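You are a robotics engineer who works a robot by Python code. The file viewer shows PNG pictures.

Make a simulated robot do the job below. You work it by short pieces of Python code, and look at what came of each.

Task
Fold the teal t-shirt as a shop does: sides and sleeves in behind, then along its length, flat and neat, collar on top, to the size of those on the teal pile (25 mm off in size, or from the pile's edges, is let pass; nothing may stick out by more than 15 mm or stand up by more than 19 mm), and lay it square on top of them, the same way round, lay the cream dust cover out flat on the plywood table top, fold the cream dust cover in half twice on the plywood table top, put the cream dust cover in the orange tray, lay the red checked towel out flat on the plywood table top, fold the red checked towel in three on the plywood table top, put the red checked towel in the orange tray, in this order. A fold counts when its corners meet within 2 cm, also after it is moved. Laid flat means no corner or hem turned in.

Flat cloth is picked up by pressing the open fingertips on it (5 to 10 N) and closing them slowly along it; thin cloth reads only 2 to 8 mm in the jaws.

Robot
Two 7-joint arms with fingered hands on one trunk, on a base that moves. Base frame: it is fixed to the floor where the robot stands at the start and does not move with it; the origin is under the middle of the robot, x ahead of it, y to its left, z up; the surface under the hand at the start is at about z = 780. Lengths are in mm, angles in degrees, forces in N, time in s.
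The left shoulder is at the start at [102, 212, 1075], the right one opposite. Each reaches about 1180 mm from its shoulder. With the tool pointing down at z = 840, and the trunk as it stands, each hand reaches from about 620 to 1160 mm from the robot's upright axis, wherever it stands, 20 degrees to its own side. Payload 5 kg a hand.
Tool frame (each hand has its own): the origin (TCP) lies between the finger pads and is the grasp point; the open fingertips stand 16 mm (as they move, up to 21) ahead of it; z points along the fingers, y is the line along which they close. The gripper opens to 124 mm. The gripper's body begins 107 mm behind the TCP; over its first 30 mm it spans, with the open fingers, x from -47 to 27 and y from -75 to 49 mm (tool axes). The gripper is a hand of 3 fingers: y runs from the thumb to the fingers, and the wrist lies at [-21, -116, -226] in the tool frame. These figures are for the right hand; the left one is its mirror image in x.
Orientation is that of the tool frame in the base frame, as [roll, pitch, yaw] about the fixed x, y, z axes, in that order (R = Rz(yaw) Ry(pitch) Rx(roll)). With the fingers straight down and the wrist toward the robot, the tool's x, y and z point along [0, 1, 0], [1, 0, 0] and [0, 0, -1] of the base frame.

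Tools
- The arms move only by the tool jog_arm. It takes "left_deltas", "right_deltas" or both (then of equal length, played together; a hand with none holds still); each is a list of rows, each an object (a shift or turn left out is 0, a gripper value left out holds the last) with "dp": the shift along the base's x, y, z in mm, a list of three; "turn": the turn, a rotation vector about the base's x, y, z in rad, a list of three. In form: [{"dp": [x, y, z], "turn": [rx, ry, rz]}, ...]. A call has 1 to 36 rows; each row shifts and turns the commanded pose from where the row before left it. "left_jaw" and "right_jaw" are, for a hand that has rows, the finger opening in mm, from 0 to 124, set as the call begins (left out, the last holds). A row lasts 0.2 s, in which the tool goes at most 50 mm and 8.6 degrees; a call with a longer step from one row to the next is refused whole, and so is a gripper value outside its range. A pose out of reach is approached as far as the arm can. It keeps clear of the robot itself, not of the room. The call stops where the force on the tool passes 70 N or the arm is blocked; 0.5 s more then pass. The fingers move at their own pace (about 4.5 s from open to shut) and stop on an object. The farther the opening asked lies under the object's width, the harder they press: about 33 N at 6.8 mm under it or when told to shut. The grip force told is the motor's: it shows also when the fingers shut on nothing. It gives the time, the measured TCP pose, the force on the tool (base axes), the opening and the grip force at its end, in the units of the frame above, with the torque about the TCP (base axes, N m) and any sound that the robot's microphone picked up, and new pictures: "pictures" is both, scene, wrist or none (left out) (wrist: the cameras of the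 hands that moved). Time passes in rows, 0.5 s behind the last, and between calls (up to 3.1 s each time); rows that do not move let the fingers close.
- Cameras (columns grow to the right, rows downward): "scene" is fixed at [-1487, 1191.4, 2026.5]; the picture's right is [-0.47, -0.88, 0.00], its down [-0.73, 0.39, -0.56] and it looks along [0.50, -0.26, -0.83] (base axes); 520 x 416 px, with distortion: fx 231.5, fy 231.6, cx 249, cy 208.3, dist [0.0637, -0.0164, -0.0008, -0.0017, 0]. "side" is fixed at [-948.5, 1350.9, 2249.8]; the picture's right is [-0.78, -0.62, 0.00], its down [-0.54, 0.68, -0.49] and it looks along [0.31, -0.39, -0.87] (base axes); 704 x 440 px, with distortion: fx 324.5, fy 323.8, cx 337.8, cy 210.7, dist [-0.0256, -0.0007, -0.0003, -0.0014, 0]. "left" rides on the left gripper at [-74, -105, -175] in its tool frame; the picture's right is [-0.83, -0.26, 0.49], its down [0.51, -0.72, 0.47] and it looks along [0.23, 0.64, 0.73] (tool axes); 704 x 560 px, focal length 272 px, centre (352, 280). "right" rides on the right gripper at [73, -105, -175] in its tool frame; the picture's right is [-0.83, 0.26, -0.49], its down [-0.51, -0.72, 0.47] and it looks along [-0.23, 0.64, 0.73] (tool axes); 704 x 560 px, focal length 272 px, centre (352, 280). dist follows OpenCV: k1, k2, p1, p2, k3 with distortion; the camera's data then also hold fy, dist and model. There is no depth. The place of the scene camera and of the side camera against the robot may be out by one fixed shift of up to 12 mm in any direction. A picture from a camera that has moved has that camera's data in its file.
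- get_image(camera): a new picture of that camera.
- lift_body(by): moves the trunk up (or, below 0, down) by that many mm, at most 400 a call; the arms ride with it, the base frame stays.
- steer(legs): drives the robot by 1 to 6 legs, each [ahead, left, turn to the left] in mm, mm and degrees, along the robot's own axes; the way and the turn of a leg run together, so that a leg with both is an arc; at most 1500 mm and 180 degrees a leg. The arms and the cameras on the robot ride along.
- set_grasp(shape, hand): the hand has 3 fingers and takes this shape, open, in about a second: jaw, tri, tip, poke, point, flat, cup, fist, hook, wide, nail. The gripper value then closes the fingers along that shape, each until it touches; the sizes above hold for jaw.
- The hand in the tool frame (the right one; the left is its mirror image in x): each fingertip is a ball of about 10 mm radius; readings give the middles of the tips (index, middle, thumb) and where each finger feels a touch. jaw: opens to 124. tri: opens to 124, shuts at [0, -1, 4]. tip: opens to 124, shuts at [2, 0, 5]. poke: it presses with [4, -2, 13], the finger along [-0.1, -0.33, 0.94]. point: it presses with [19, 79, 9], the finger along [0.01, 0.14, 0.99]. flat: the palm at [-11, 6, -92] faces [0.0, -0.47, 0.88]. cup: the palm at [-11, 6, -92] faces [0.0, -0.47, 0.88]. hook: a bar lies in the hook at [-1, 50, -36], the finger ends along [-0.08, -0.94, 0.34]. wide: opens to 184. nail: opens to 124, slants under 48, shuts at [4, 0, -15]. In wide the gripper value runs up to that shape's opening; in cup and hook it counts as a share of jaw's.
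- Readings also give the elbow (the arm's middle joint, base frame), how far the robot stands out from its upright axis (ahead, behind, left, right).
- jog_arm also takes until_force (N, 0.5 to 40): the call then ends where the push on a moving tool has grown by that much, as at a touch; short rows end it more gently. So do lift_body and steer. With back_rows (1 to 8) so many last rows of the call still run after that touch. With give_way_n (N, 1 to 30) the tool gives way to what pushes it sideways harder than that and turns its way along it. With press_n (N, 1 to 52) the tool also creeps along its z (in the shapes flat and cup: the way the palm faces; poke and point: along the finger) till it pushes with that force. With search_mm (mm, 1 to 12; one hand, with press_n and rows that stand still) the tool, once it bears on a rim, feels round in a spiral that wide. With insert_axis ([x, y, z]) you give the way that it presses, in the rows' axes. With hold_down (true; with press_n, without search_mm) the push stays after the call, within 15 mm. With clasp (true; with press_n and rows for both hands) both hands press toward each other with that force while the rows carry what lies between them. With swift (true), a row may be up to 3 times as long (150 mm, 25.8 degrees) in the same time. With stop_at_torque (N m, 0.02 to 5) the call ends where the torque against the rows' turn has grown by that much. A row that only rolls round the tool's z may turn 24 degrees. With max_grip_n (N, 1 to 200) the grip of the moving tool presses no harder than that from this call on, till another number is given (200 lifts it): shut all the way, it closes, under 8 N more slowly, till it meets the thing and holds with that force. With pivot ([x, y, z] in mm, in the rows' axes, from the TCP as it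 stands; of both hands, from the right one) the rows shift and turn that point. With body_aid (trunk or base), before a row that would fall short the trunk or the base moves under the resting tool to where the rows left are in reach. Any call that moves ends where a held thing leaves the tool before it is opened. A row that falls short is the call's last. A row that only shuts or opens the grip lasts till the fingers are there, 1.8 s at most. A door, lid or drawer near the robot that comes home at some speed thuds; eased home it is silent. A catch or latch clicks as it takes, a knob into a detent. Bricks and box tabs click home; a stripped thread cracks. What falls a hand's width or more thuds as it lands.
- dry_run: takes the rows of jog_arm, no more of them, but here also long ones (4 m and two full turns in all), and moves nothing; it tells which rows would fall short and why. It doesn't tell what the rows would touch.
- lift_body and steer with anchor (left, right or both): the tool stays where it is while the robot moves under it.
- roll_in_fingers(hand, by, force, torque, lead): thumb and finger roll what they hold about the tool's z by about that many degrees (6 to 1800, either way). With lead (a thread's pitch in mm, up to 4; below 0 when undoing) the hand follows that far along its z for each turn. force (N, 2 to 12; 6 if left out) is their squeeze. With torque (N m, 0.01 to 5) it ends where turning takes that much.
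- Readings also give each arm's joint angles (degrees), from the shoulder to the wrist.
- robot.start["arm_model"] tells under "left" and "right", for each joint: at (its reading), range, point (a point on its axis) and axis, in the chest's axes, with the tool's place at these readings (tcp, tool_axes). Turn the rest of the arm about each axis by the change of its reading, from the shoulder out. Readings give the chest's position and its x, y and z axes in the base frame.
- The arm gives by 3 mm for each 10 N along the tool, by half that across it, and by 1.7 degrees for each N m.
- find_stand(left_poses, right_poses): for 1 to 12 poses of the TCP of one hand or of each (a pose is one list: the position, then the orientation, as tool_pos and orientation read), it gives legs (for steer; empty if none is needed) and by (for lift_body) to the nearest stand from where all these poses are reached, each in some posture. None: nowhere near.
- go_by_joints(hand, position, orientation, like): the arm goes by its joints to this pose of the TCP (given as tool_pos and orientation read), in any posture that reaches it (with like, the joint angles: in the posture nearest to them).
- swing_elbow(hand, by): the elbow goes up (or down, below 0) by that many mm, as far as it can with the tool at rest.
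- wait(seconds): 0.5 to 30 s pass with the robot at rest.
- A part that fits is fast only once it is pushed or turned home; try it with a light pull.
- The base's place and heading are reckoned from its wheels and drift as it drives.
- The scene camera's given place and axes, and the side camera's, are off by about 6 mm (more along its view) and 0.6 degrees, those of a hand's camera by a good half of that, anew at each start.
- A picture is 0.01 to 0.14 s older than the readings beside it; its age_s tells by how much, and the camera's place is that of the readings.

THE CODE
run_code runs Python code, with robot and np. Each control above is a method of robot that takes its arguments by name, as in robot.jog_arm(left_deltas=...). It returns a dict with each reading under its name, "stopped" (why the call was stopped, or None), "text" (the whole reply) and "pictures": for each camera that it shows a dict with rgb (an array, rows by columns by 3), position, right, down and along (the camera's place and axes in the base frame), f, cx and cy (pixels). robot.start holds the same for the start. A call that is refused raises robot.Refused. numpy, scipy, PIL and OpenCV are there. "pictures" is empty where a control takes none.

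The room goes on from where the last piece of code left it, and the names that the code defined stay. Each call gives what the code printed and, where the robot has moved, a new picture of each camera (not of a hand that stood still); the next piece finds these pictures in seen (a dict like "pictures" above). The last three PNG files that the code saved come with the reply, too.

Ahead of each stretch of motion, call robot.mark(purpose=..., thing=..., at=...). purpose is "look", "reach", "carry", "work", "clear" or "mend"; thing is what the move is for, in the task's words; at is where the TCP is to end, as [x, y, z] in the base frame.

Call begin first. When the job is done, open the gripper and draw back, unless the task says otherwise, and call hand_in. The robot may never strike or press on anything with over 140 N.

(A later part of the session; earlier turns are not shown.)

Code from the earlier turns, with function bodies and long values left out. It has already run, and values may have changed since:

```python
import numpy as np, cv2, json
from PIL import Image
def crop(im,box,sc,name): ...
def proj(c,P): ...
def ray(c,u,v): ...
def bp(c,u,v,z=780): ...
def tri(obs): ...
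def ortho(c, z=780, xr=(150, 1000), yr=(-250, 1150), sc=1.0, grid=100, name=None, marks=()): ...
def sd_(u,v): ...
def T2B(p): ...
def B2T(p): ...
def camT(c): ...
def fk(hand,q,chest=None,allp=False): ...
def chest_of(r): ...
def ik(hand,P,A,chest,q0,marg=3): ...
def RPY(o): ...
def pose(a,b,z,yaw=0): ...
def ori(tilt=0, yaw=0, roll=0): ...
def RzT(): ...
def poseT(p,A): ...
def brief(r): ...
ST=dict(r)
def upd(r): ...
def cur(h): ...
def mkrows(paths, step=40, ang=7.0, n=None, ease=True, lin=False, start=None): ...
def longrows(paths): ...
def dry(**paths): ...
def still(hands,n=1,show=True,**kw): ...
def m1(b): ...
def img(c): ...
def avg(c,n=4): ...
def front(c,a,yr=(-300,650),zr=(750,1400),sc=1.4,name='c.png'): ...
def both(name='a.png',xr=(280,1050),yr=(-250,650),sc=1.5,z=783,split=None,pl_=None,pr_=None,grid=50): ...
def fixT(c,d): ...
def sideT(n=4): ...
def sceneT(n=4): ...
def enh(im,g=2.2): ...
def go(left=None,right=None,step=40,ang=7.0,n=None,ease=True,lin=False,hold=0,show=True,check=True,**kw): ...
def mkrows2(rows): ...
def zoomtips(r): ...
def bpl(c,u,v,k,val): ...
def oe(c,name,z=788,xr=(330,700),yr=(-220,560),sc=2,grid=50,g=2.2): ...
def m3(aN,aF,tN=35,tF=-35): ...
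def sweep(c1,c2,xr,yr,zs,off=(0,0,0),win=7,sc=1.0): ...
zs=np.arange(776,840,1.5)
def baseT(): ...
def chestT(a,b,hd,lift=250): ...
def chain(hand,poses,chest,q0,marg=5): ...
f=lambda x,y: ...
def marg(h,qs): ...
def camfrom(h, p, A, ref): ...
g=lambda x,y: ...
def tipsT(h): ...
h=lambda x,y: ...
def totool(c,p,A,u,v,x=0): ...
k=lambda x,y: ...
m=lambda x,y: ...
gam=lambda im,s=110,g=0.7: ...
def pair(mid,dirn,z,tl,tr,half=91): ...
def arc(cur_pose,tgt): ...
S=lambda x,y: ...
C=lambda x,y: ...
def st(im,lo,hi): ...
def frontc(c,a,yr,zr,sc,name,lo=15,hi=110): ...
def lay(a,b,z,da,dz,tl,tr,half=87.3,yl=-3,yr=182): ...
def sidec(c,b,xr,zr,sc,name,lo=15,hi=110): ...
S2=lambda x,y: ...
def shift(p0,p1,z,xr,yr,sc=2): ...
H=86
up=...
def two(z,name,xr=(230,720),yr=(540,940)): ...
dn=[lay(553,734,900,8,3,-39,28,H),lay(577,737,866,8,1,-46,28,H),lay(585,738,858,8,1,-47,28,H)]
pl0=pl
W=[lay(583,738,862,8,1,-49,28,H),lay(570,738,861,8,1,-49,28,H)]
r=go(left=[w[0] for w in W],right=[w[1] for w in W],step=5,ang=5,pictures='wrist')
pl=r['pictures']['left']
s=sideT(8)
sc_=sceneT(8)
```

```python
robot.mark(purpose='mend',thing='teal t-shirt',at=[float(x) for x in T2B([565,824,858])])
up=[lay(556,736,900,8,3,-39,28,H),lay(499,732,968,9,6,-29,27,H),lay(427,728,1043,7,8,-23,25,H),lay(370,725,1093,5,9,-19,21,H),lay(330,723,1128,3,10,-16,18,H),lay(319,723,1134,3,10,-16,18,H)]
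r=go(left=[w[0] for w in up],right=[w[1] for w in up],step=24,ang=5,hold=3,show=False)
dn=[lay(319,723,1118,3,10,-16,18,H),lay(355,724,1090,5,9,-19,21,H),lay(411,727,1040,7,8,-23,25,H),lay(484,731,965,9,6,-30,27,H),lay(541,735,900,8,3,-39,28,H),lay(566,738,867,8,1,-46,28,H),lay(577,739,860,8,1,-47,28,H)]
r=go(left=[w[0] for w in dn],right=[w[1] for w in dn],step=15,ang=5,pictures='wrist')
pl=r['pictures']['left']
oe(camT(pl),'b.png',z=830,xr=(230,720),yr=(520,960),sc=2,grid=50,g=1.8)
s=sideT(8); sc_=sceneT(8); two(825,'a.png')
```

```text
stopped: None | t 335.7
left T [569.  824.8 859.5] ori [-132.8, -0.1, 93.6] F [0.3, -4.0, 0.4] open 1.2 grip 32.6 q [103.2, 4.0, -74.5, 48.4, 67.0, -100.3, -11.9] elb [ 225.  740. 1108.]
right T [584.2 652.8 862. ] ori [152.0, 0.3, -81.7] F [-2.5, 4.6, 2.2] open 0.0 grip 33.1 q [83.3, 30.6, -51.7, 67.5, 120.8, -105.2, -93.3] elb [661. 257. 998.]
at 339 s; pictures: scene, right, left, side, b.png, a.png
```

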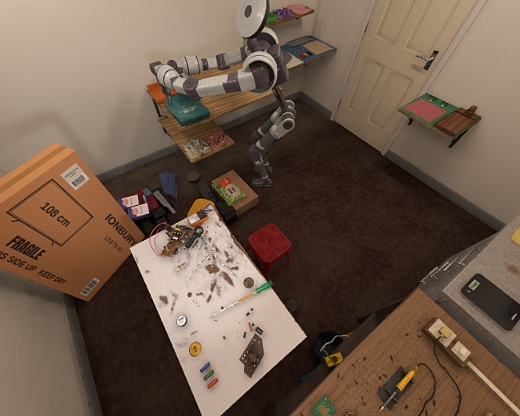

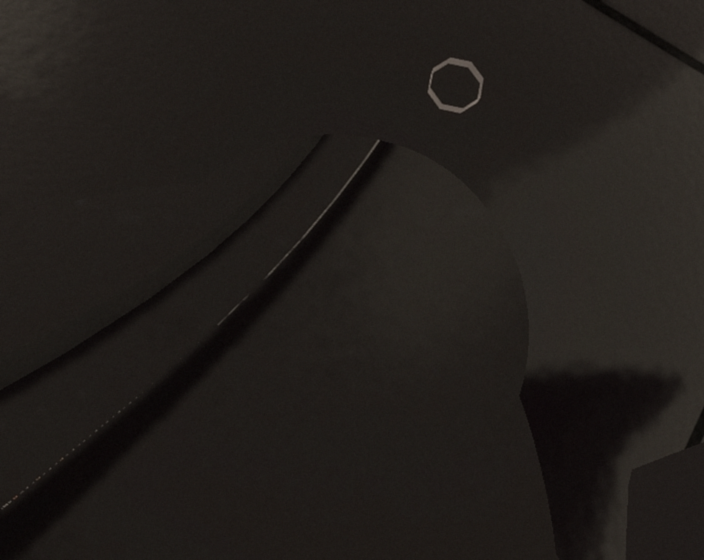

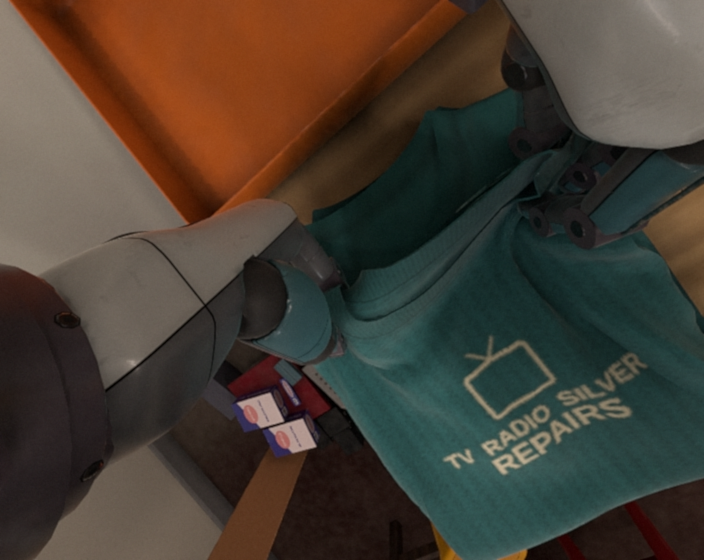

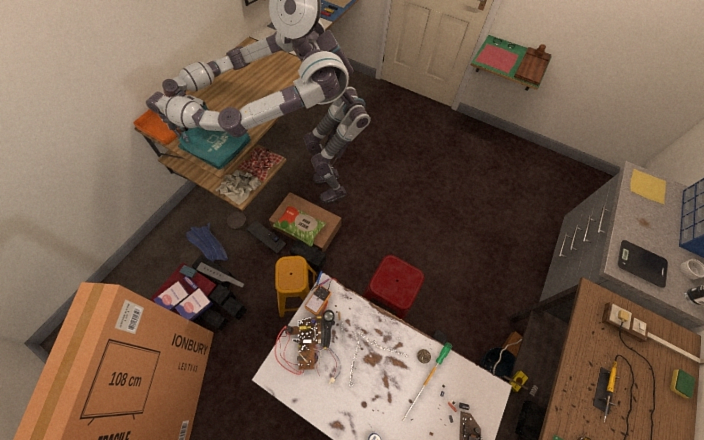

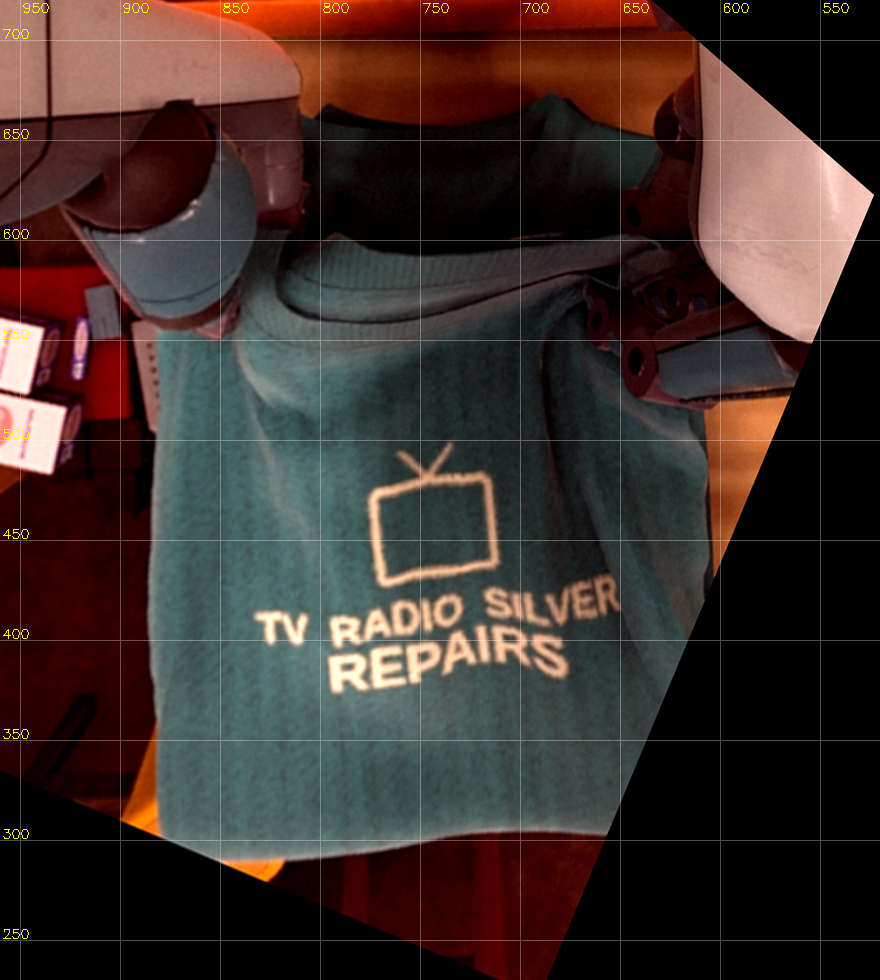

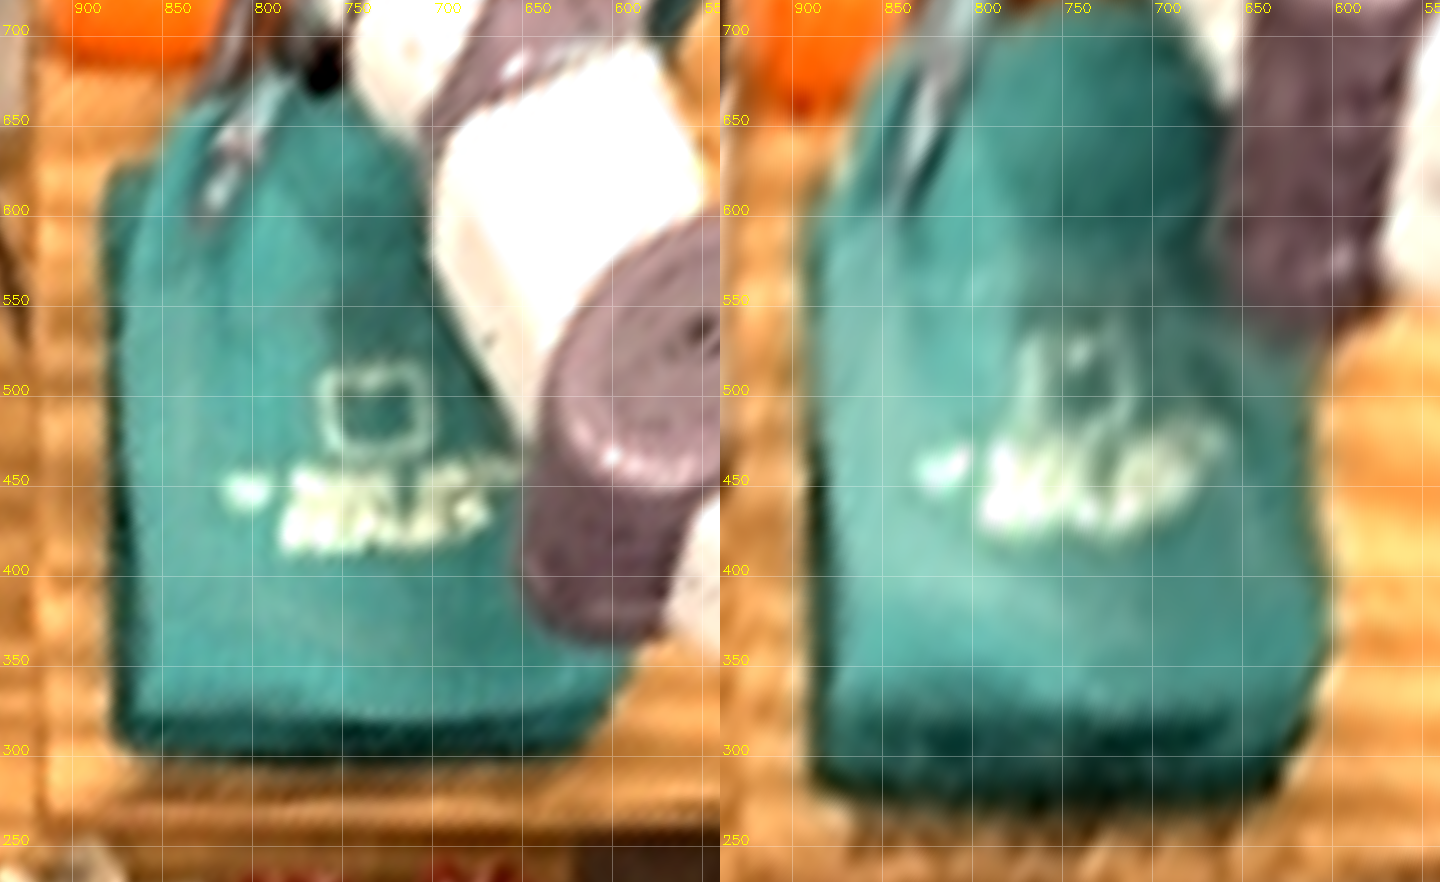

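```python
robot.mark(purpose='clear',thing='teal t-shirt',at=[float(x) for x in T2B([640,825,925])])
pL,AL=cur('left'); pR,AR=cur('right')
D=[(9,7),(35,11),(66,21),(72,62)]
L=[(pL+[d[0],0,d[1]],A_) for d,A_ in zip(D,[AL,AL,ori(-42,-3),ori(-30,-3)])]
R=[(pR+[d[0],0,d[1]-2],A_) for d,A_ in zip(D,[AR,ori(27,182),ori(24,181),ori(15,178)])]
r=go(left=L[:1],right=R[:1],n=4,ease=False,left_jaw=22,right_jaw=22,show=False)
r=go(left=L[1:],right=R[1:],step=12,ang=4,pictures='wrist')
pl=r['pictures']['left']
oe(camT(pl),'b.png',z=842,xr=(230,720),yr=(520,960),sc=2,grid=50,g=1.8)
s=sideT(8); sc_=sceneT(8); two(825,'a.png')
```

```text
stopped: None | t 343.5
left T [641.4 825.  921.8] ori [-150.2, 0.1, 93.2] F [-0.2, 0.5, 0.7] open 22.8 grip 0.1 q [108.6, 5.6, -75.5, 51.2, 75.4, -87.2, -10.5] elb [ 221.  754. 1152.]
right T [656.5 652.8 921.6] ori [165.1, 0.0, -85.8] F [0.1, 0.3, 0.6] open 22.5 grip 0.1 q [90.6, 34.3, -52.7, 69.0, 114.0, -105.3, -89.6] elb [ 690.  251. 1053.]
at 343 s; pictures: scene, right, left, side, b.png, a.png
```

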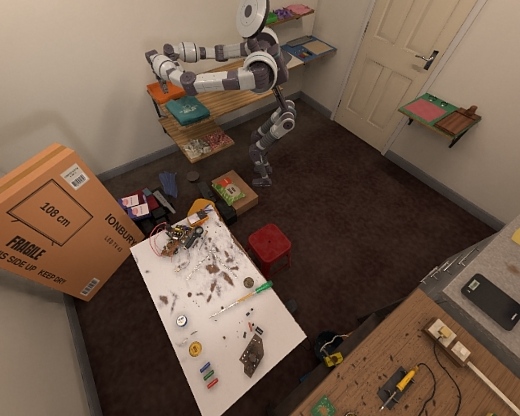

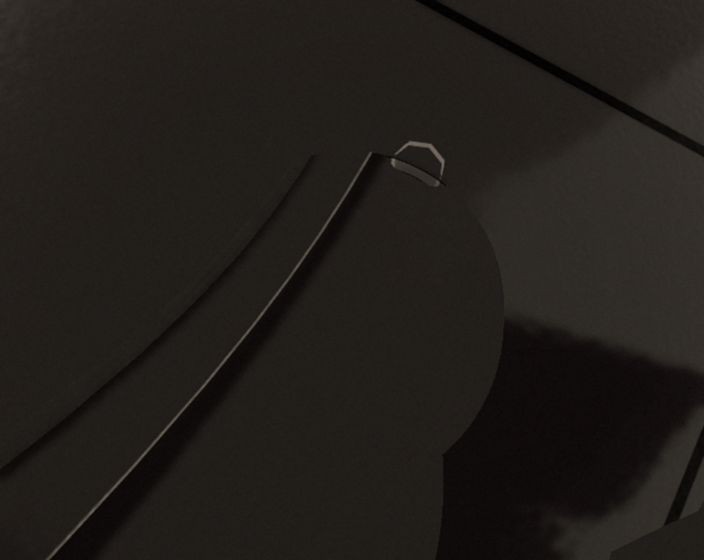

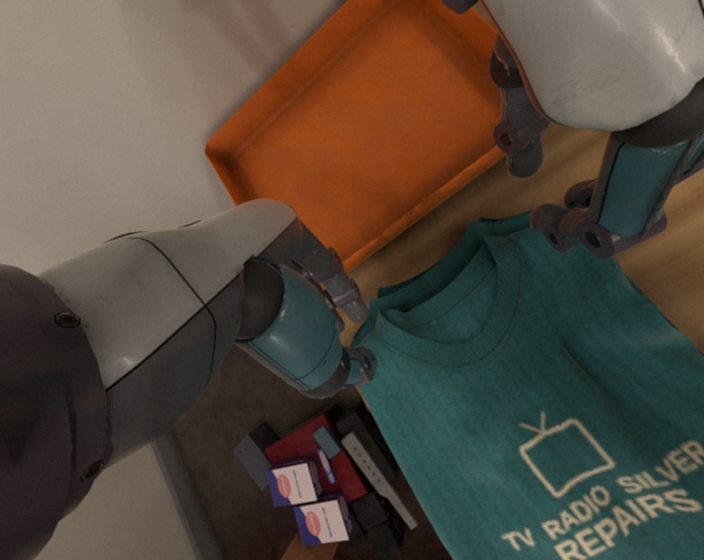

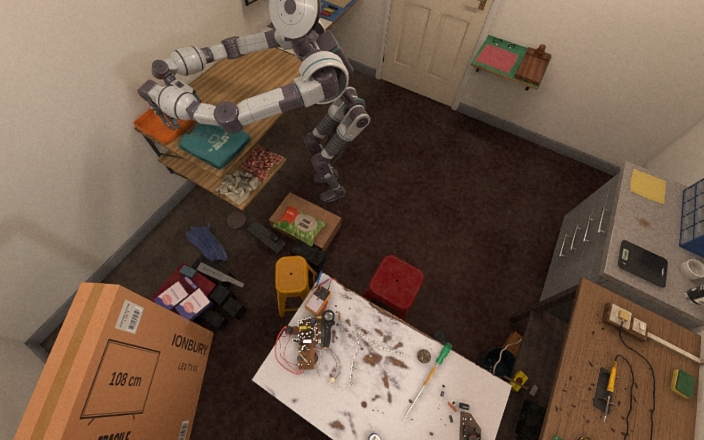

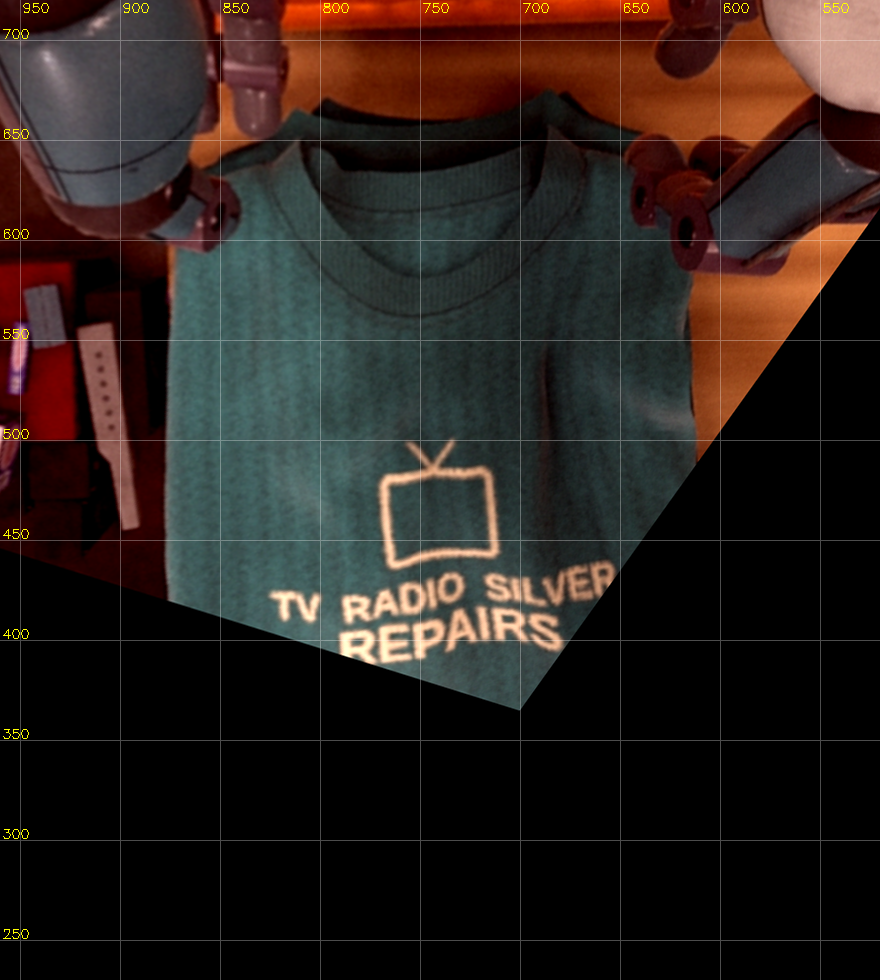

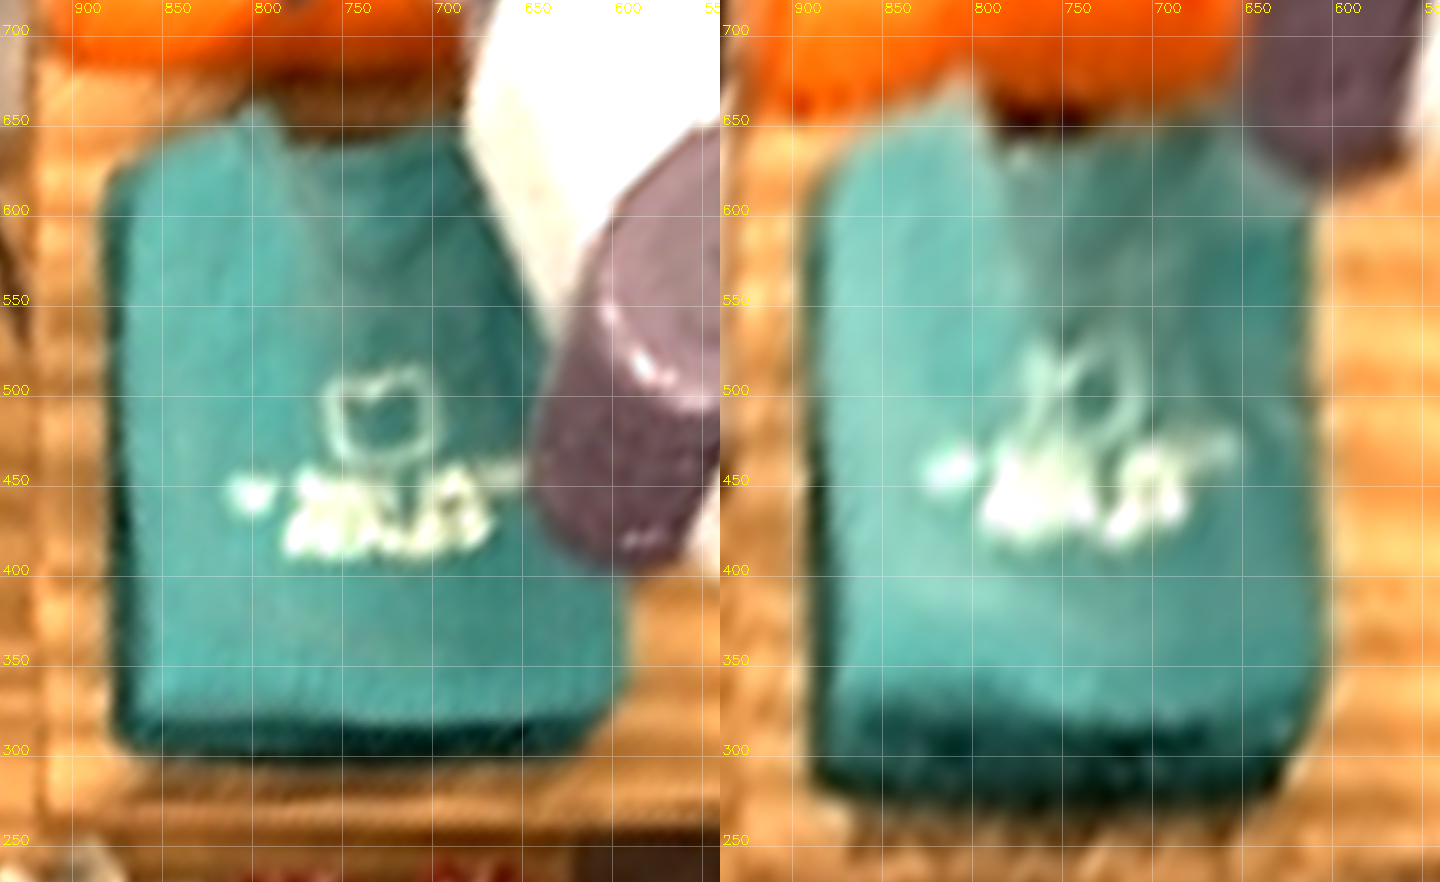

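```python
plA=avg('left',3)
robot.mark(purpose='clear',thing='teal t-shirt',at=[float(x) for x in T2B([470,880,960])])
L=[((610,835,950),ori(-25,0)),((540,860,960),ori(-20,3)),((470,880,960),ori(-15,5))]
R=[((630,610,965),ori(5,140)),((575,550,965),ori(0,80)),((520,505,950),ori(0,20))]
r=go(left=L,right=R,step=35,ang=8,left_jaw=50,right_jaw=50)
pl=avg('left',4); pr=avg('right',4)
oe(camT(pl),'a.png',z=842,xr=(260,720),yr=(540,940),sc=2.2,grid=50,g=1.8)
oe(camT(pr),'b.png',z=842,xr=(260,720),yr=(540,940),sc=2.2,grid=50,g=1.6)
print(camT(pl)['position'],camT(pr)['position'])
```

```text
stopped: None | t 348.3
left T [469.4 880.7 959.9] ori [-164.8, 0.1, 101.5] F [-0.2, 0.1, 0.8] open 48.0 grip 0.0 q [103.0, 36.0, -68.8, 88.6, 76.0, -79.7, 2.9] elb [ -17.  845. 1129.]
right T [520.2 505.4 950. ] ori [179.9, -0.1, 116.2] F [0.1, 0.1, 0.3] open 47.4 grip 0.1 q [97.1, 50.8, -75.5, 141.8, 44.7, -114.8, 109.4] elb [ 731.  137. 1113.]
[ 420.68934966  802.38156203 1156.5       ] [ 395.46425809  538.35515283 1124.8       ]
at 348 s; pictures: scene, right, left, side, a.png, b.png
```

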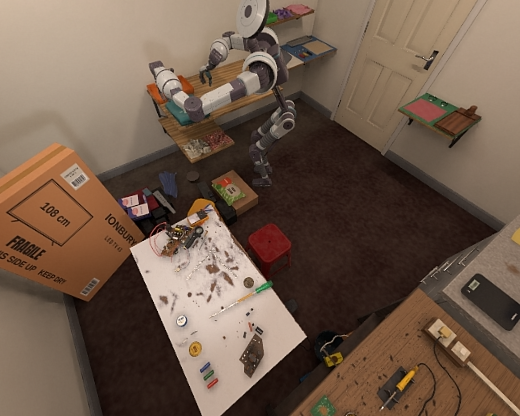

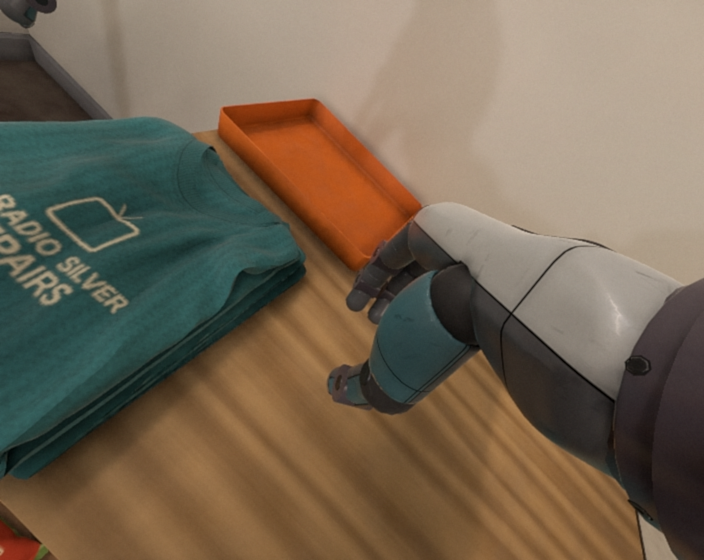

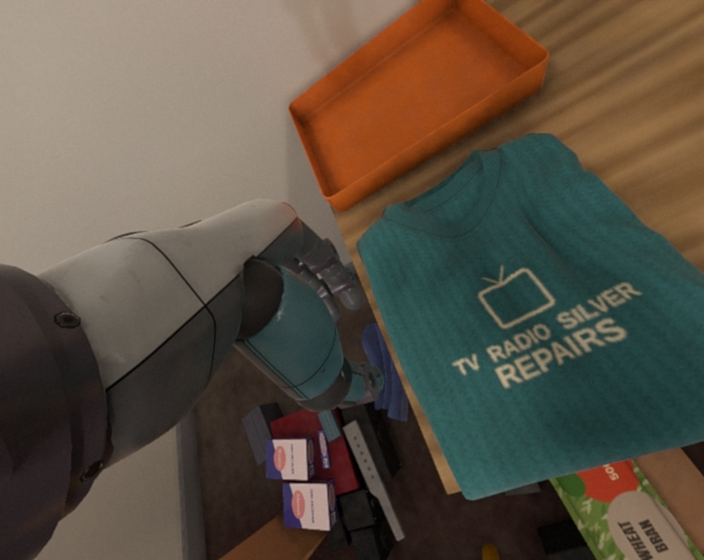

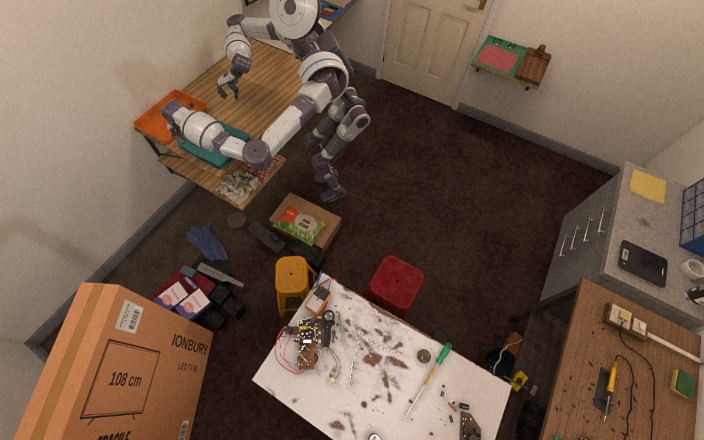

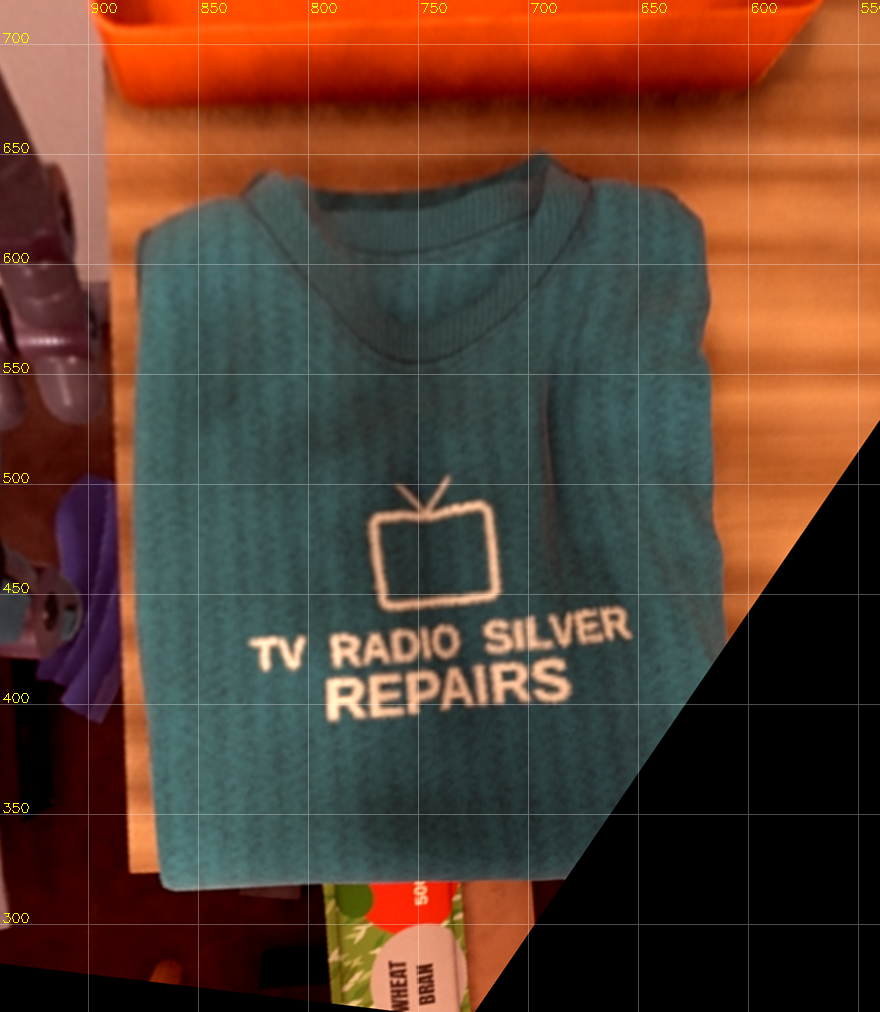

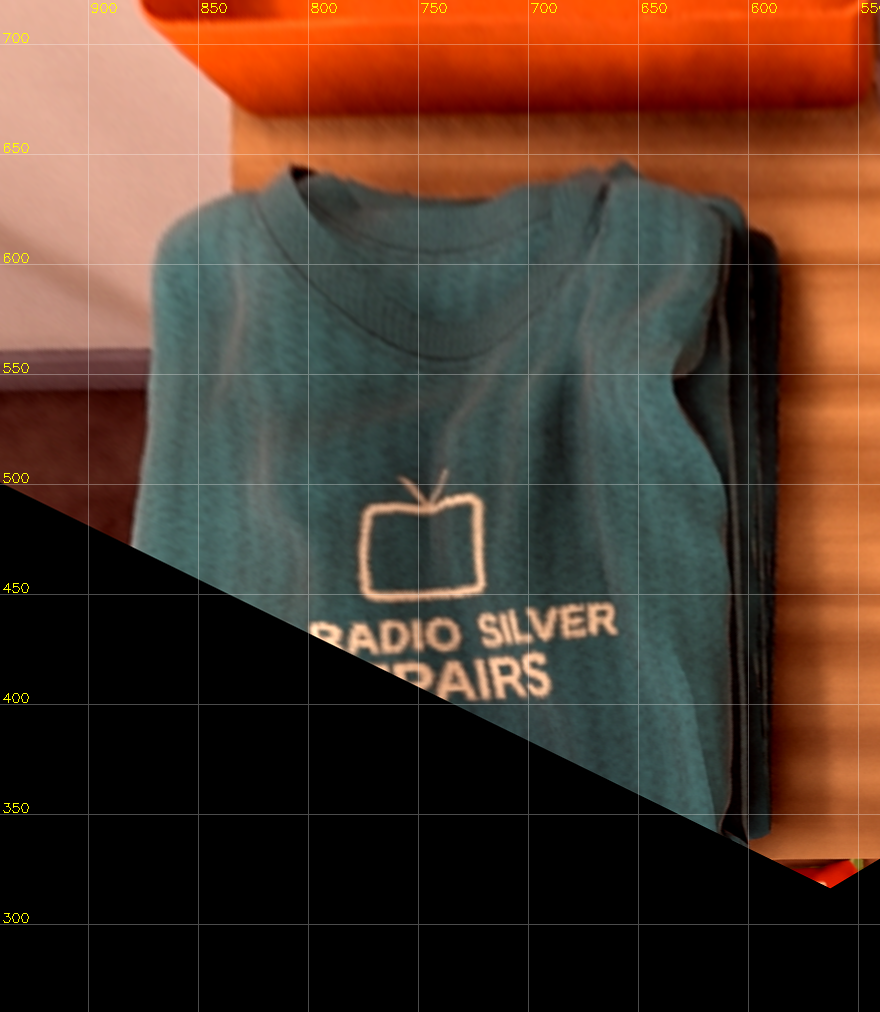

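```python
import matplotlib; matplotlib.use('Agg'); import matplotlib.pyplot as plt
pl=avg('left',8); pr=avg('right',8)
zs=np.arange(815,885,1.5); xr=(310,670); yr=(590,890)
fig,ax=plt.subplots(1,2,figsize=(15,9))
for a_,(c1,c2,offs) in zip(ax,[(camT(pl),camT(plA),[(0,o,0) for o in(-3,-1.5,0,1.5,3)]),(camT(pl),camT(pr),[(o,0,0) for o in(-5,-3.5,-2,-.5,1,2.5)])]):
    best=None
    for o in offs:
        C=sweep(c1,c2,xr,yr,zs,off=o,win=7); sc0=np.mean(C.max(0))
        if best is None or sc0>best[0]: best=(sc0,o,C)
    C=best[2]; print(best[:2]); Z=zs[C.argmax(0)].astype(float); Z[C.max(0)<0.45]=np.nan
    im=a_.imshow(Z,extent=[yr[1],yr[0],xr[0],xr[1]],cmap='turbo',vmin=825,vmax=872); plt.colorbar(im,ax=a_,shrink=.6)
    print(np.nanpercentile(Z,[5,25,50,75,95]))
plt.tight_layout(); plt.savefig('a.png',dpi=80); plt.close()
crop(st(pr['rgb'],10,110),(120,200,330,400),5,'b.png')
```

```text
Traceback (most recent call last):
  File "code98", line 1, in <module>
    import matplotlib; matplotlib.use('Agg'); import matplotlib.pyplot as plt
    ^^^^^^^^^^^^^^^^^
ModuleNotFoundError: No module named 'matplotlib'
at 348 s; pictures: none, as the robot has not moved
```

```python
pl=avg('left',8); pr=avg('right',8)
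zs=np.arange(815,885,1.5); xr=(310,670); yr=(590,890)
def hmap(c1,c2,offs,xr,yr,zs,lo,hi,win=7,thr=0.45,sc=2.2,grid=30):
    best=None
    for o in offs:
        C=sweep(c1,c2,xr,yr,zs,off=o,win=win); sc0=np.mean(C.max(0))
        if best is None or sc0>best[0]: best=(sc0,o,C)
    C=best[2]; print(best[:2]); Z=zs[C.argmax(0)].astype(float); bad=C.max(0)<thr
    im=cv2.applyColorMap((np.clip((Z-lo)/(hi-lo),0,1)*255).astype(np.uint8),cv2.COLORMAP_TURBO)[...,::-1].copy(); im[bad]=90
    im=cv2.resize(im,None,fx=sc,fy=sc,interpolation=cv2.INTER_NEAREST)
    for i in range(grid//2,Z.shape[0],grid):
        for j in range(grid//2,Z.shape[1],grid):
            if not bad[i,j]: cv2.putText(im,str(int(Z[i,j])),(int(j*sc)-14,int(i*sc)+4),0,0.45,(0,0,0),1)
    Z[bad]=np.nan; print(np.nanpercentile(Z,[5,25,50,75,95]))
    return im,Z
i1,Z1=hmap(camT(pl),camT(plA),[(0,o,0) for o in(-3,-1.5,0,1.5,3)],xr,yr,zs,820,875)
i2,Z2=hmap(camT(pl),camT(pr),[(o,0,0) for o in(-5,-3.5,-2,-.5,1,2.5)],xr,yr,zs,820,875)
Image.fromarray(np.hstack([i1,i2])).save('a.png')
crop(st(pr['rgb'],10,110),(120,200,330,400),5,'b.png')
```

```text
(np.float64(0.43351331262252735), (0, 3, 0))
[827.  836.  845.  849.5 854. ]
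(np.float64(0.35513151288978656), (-3.5, 0, 0))
[821.  831.5 840.5 848.  863. ]
at 348 s; pictures: a.png, b.png
```

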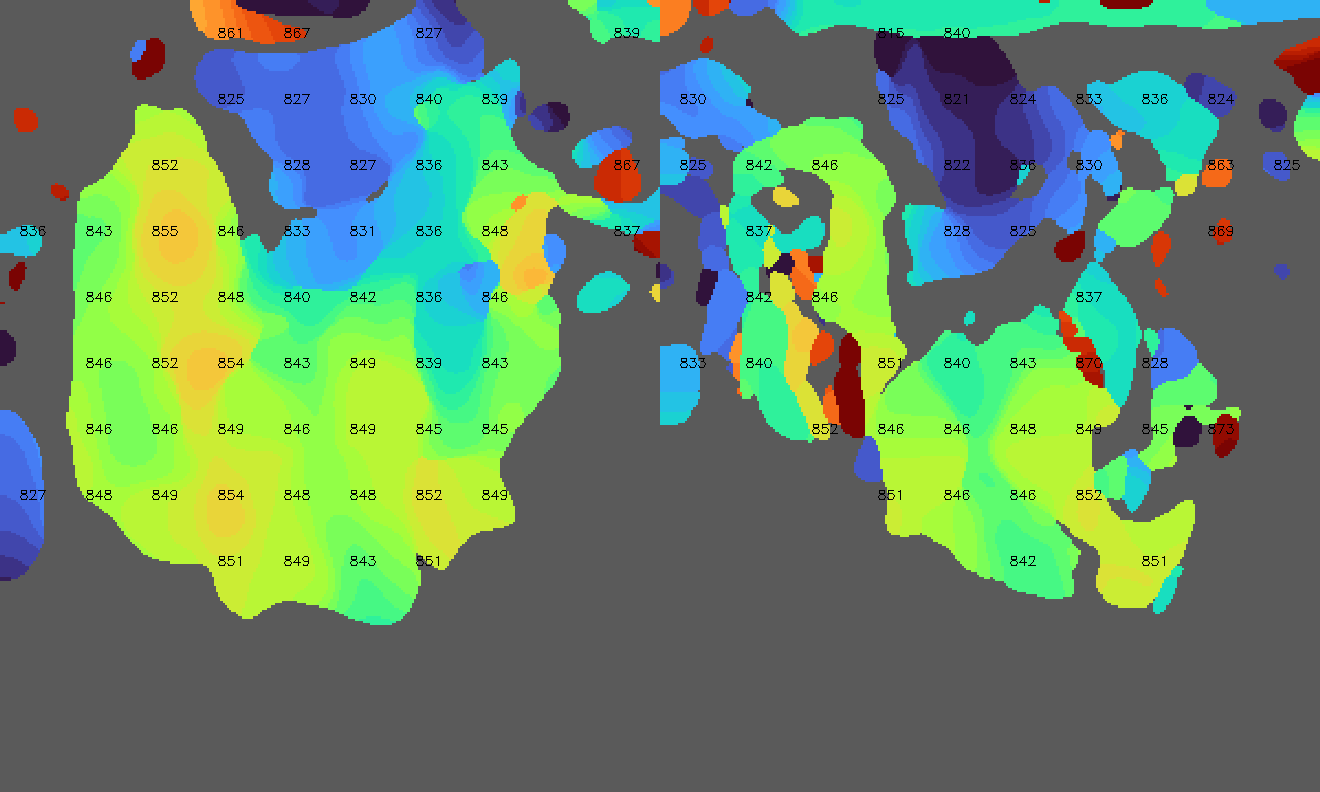

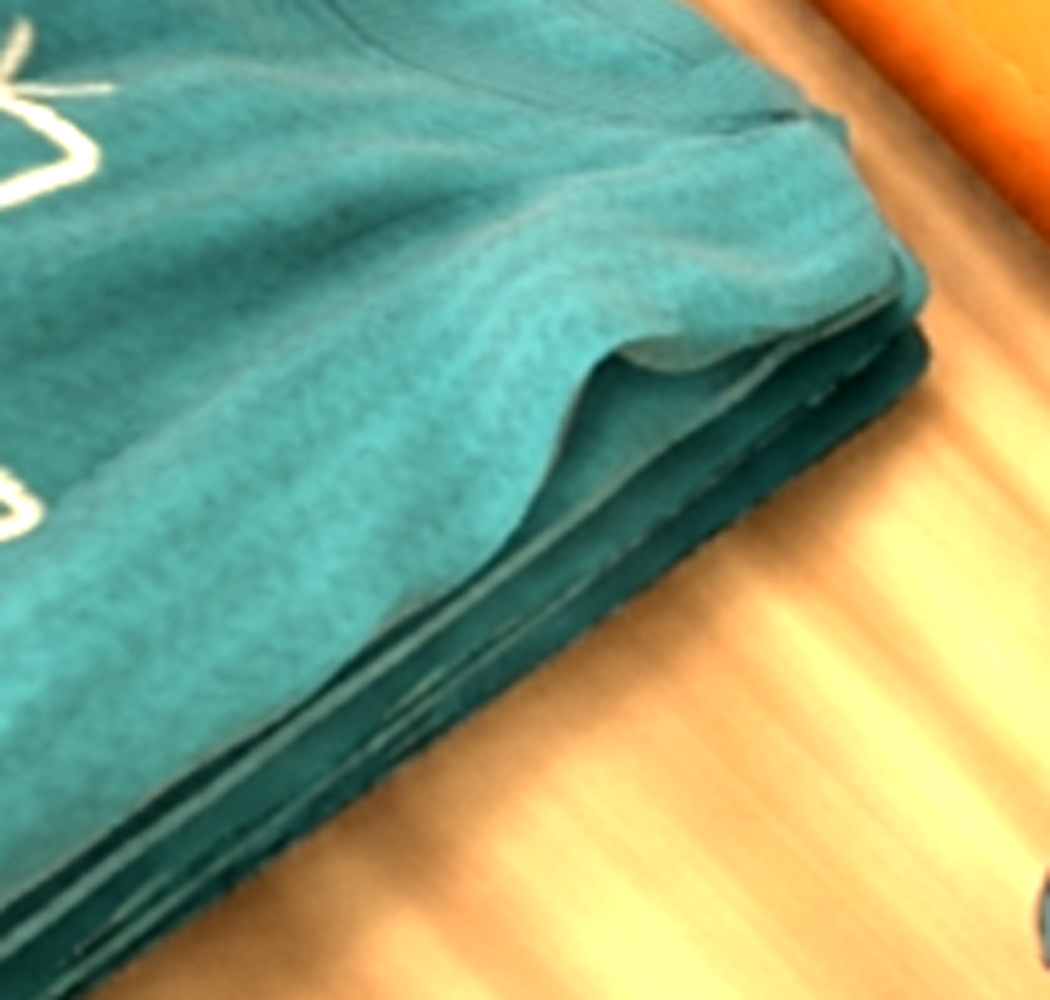

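```python
robot.mark(purpose='work',thing='teal t-shirt',at=[float(x) for x in T2B([604,648,846])])
A=ori(1,75)
r=go(right=[((565,590,915),ori(0,50)),((591,648,872),A),((591,648,846),A)],step=22,ang=7,right_jaw=22,hold=1)
print(tipsT('right'))
r=go(right=[((604,647,846),A)],step=5,show=True)
r=go(right=[((604,647,872),A),((570,575,925),ori(0,48)),((530,520,950),ori(0,28))],step=25,ang=7,pictures='wrist')
pl=avg('left',4); pr=avg('right',4)
oe(camT(pl),'a.png',z=842,xr=(260,720),yr=(540,940),sc=2.2,grid=50,g=1.8)
oe(camT(pr),'b.png',z=842,xr=(260,720),yr=(540,940),sc=2.2,grid=50,g=1.6)
```

```text
stopped: None | t 351.1
left T [469.4 880.4 959.6] ori [-164.7, 0.1, 101.5] F [-0.1, 0.5, 0.5] open 48.0 grip 0.0 q [102.9, 36.0, -68.8, 88.6, 76.0, -79.7, 2.9] elb [ -17.  845. 1128.]
right T [591.  648.2 846.6] ori [179.1, 0.3, 171.2] F [-0.3, -0.2, 1.6] open 20.7 grip 0.1 q [96.4, 53.5, -83.2, 116.9, 45.9, -58.3, 48.2] elb [ 730.  113. 1111.]
[[588.4 669.5 841.8]
 [611.1 664.6 842.1]
 [585.1 627.4 842.2]]
stopped: None | t 352.9
left T [469.5 880.4 959.5] ori [-164.7, 0.1, 101.5] F [0.0, 0.5, 0.5] open 48.0 grip 0.1 q [102.9, 36.0, -68.8, 88.6, 76.0, -79.7, 2.9] elb [ -17.  845. 1128.]
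right T [603.2 646.9 845.9] ori [179.0, 0.2, 171.3] F [-0.5, 0.0, 0.5] open 22.2 grip 0.1 q [96.3, 54.1, -83.0, 115.8, 46.9, -57.2, 46.7] elb [ 730.  108. 1112.]
stopped: None | t 355.9
left T [469.7 880.2 959.6] ori [-164.7, 0.0, 101.5] F [-0.3, 0.1, 0.7] open 48.0 grip 0.1 q [103.0, 36.0, -68.8, 88.6, 76.0, -79.7, 2.9] elb [ -17.  845. 1128.]
right T [530.7 519.5 949.8] ori [179.8, -0.3, 124.4] F [0.2, -0.2, 0.0] open 21.6 grip 0.1 q [99.7, 53.4, -78.0, 140.7, 43.8, -106.2, 101.3] elb [ 734.  118. 1131.]
at 356 s; pictures: scene, right, side, a.png, b.png
```

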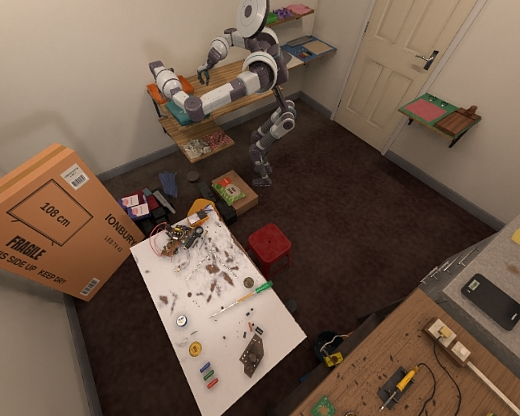

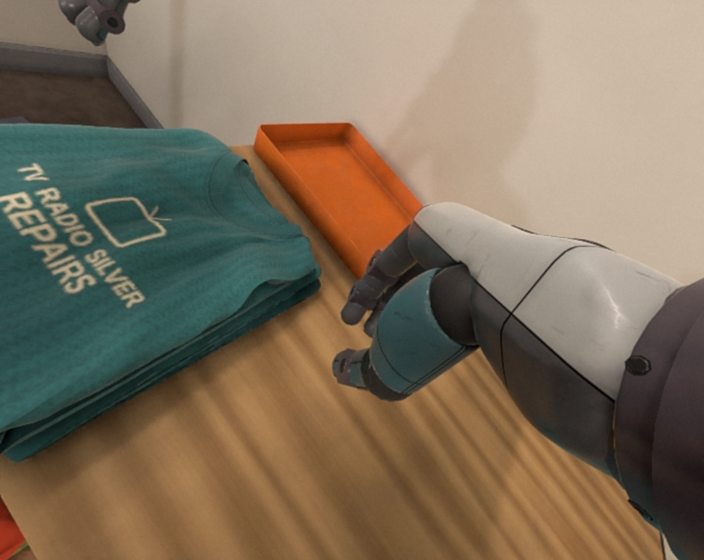

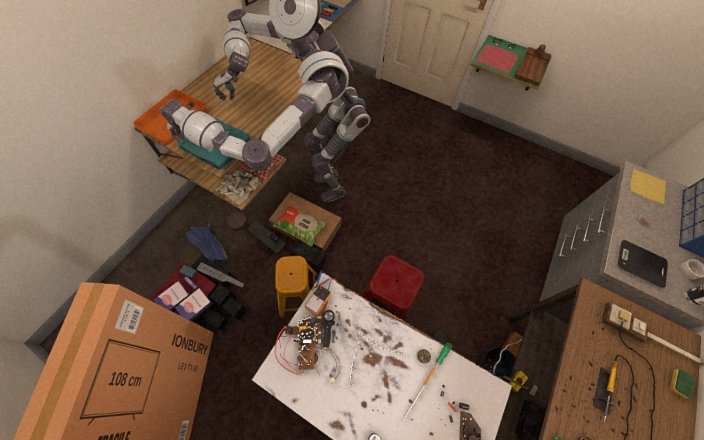

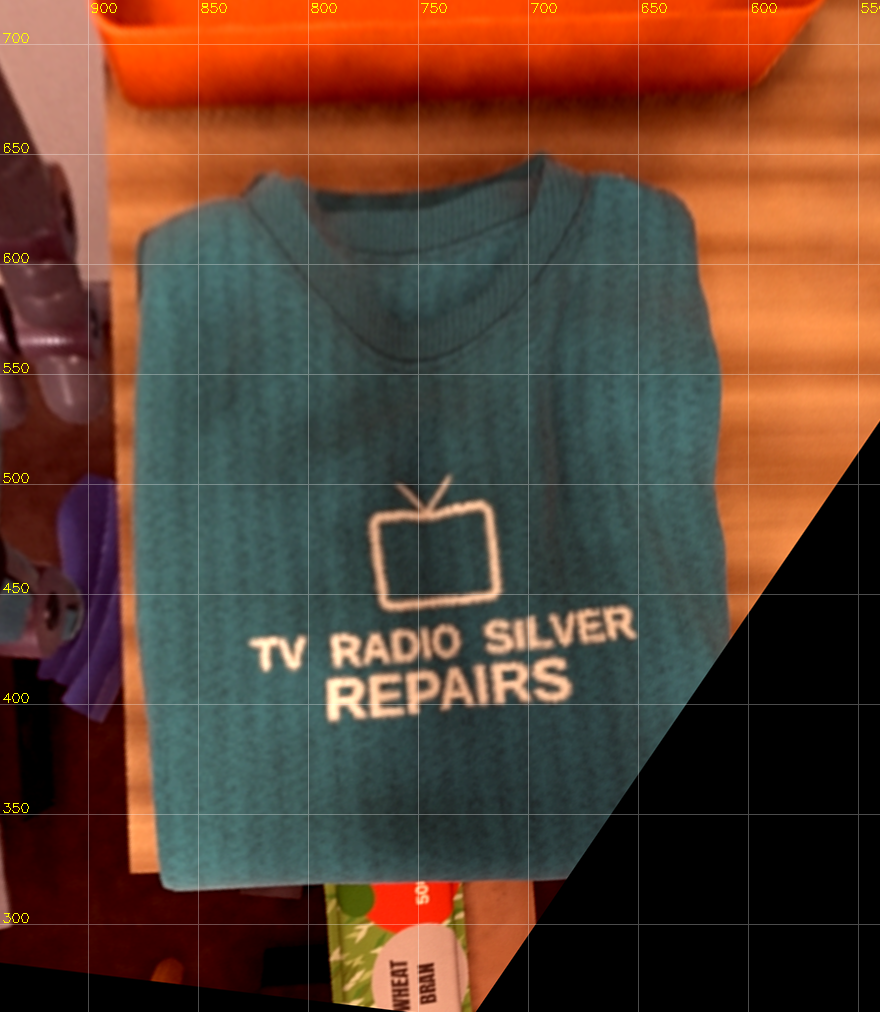

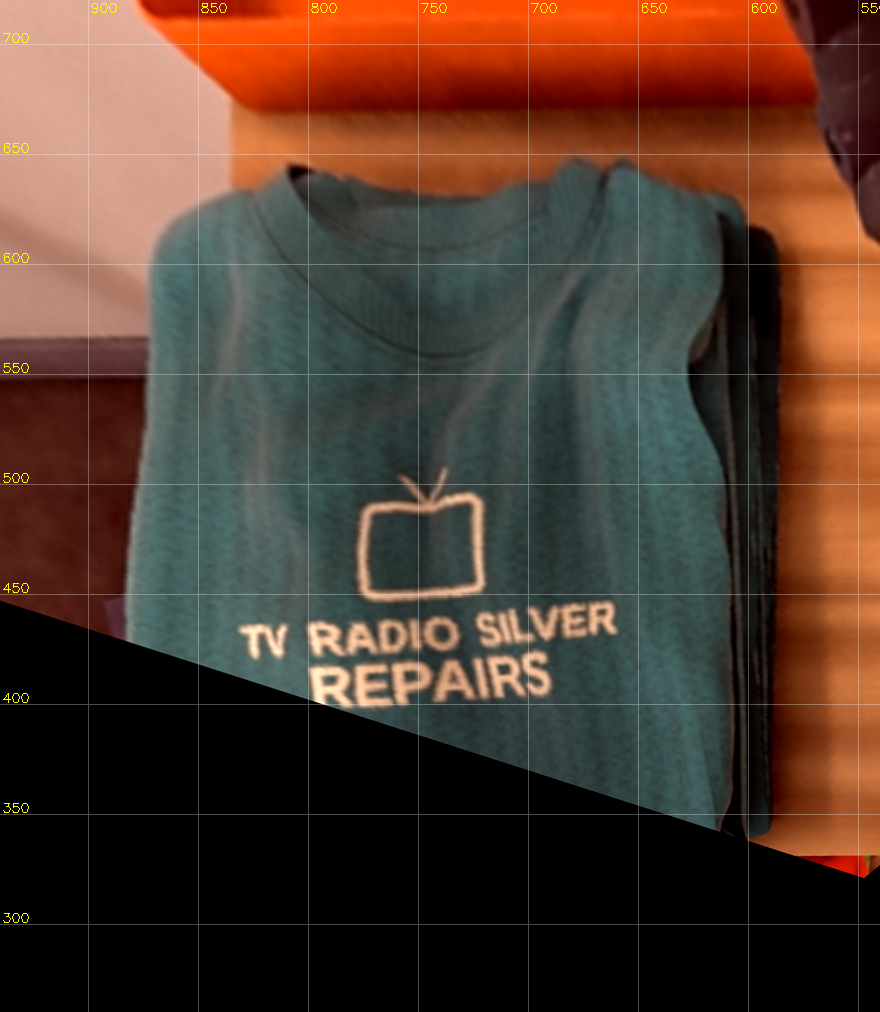

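```python
s=sideT(12); sc_=sceneT(12)
d=dict(s); d['rgb']=gam(s['rgb'],200,0.8); ortho(d,z=470,xr=(150,650),yr=(350,1000),sc=2,grid=50,name='a.png')
d['rgb']=gam(s['rgb'],150,0.7); ortho(d,z=0,xr=(-900,600),yr=(-400,1400),sc=0.7,grid=100,name='b.png')
print(baseT(),ST['chest position'],ST['trunk travel left (down, up)'],ST['stands out'])
qL=np.array(ST['left_joint angles']);qR=np.array(ST['right_joint angles'])
P,A_,pts=fk('right',qR,chestT(*baseT(),155),True); print(np.round(P),np.round(pts))
```

```text
(np.float64(52.665972681846306), np.float64(187.25155625915374), 51.400000000000006) [61.9, 238.9, 1233.4] [-419.0, 145.0] [880.0, 260.0, 560.0, 660.0]
[534. 526. 989.] [[ 192.  157. 1232.]
 [ 258.  105. 1232.]
 [ 399.   98. 1210.]
 [ 732.  117. 1158.]
 [ 652.  238. 1171.]
 [ 433.  440. 1206.]
 [ 464.  458. 1165.]]
at 356 s; pictures: a.png, b.png
```

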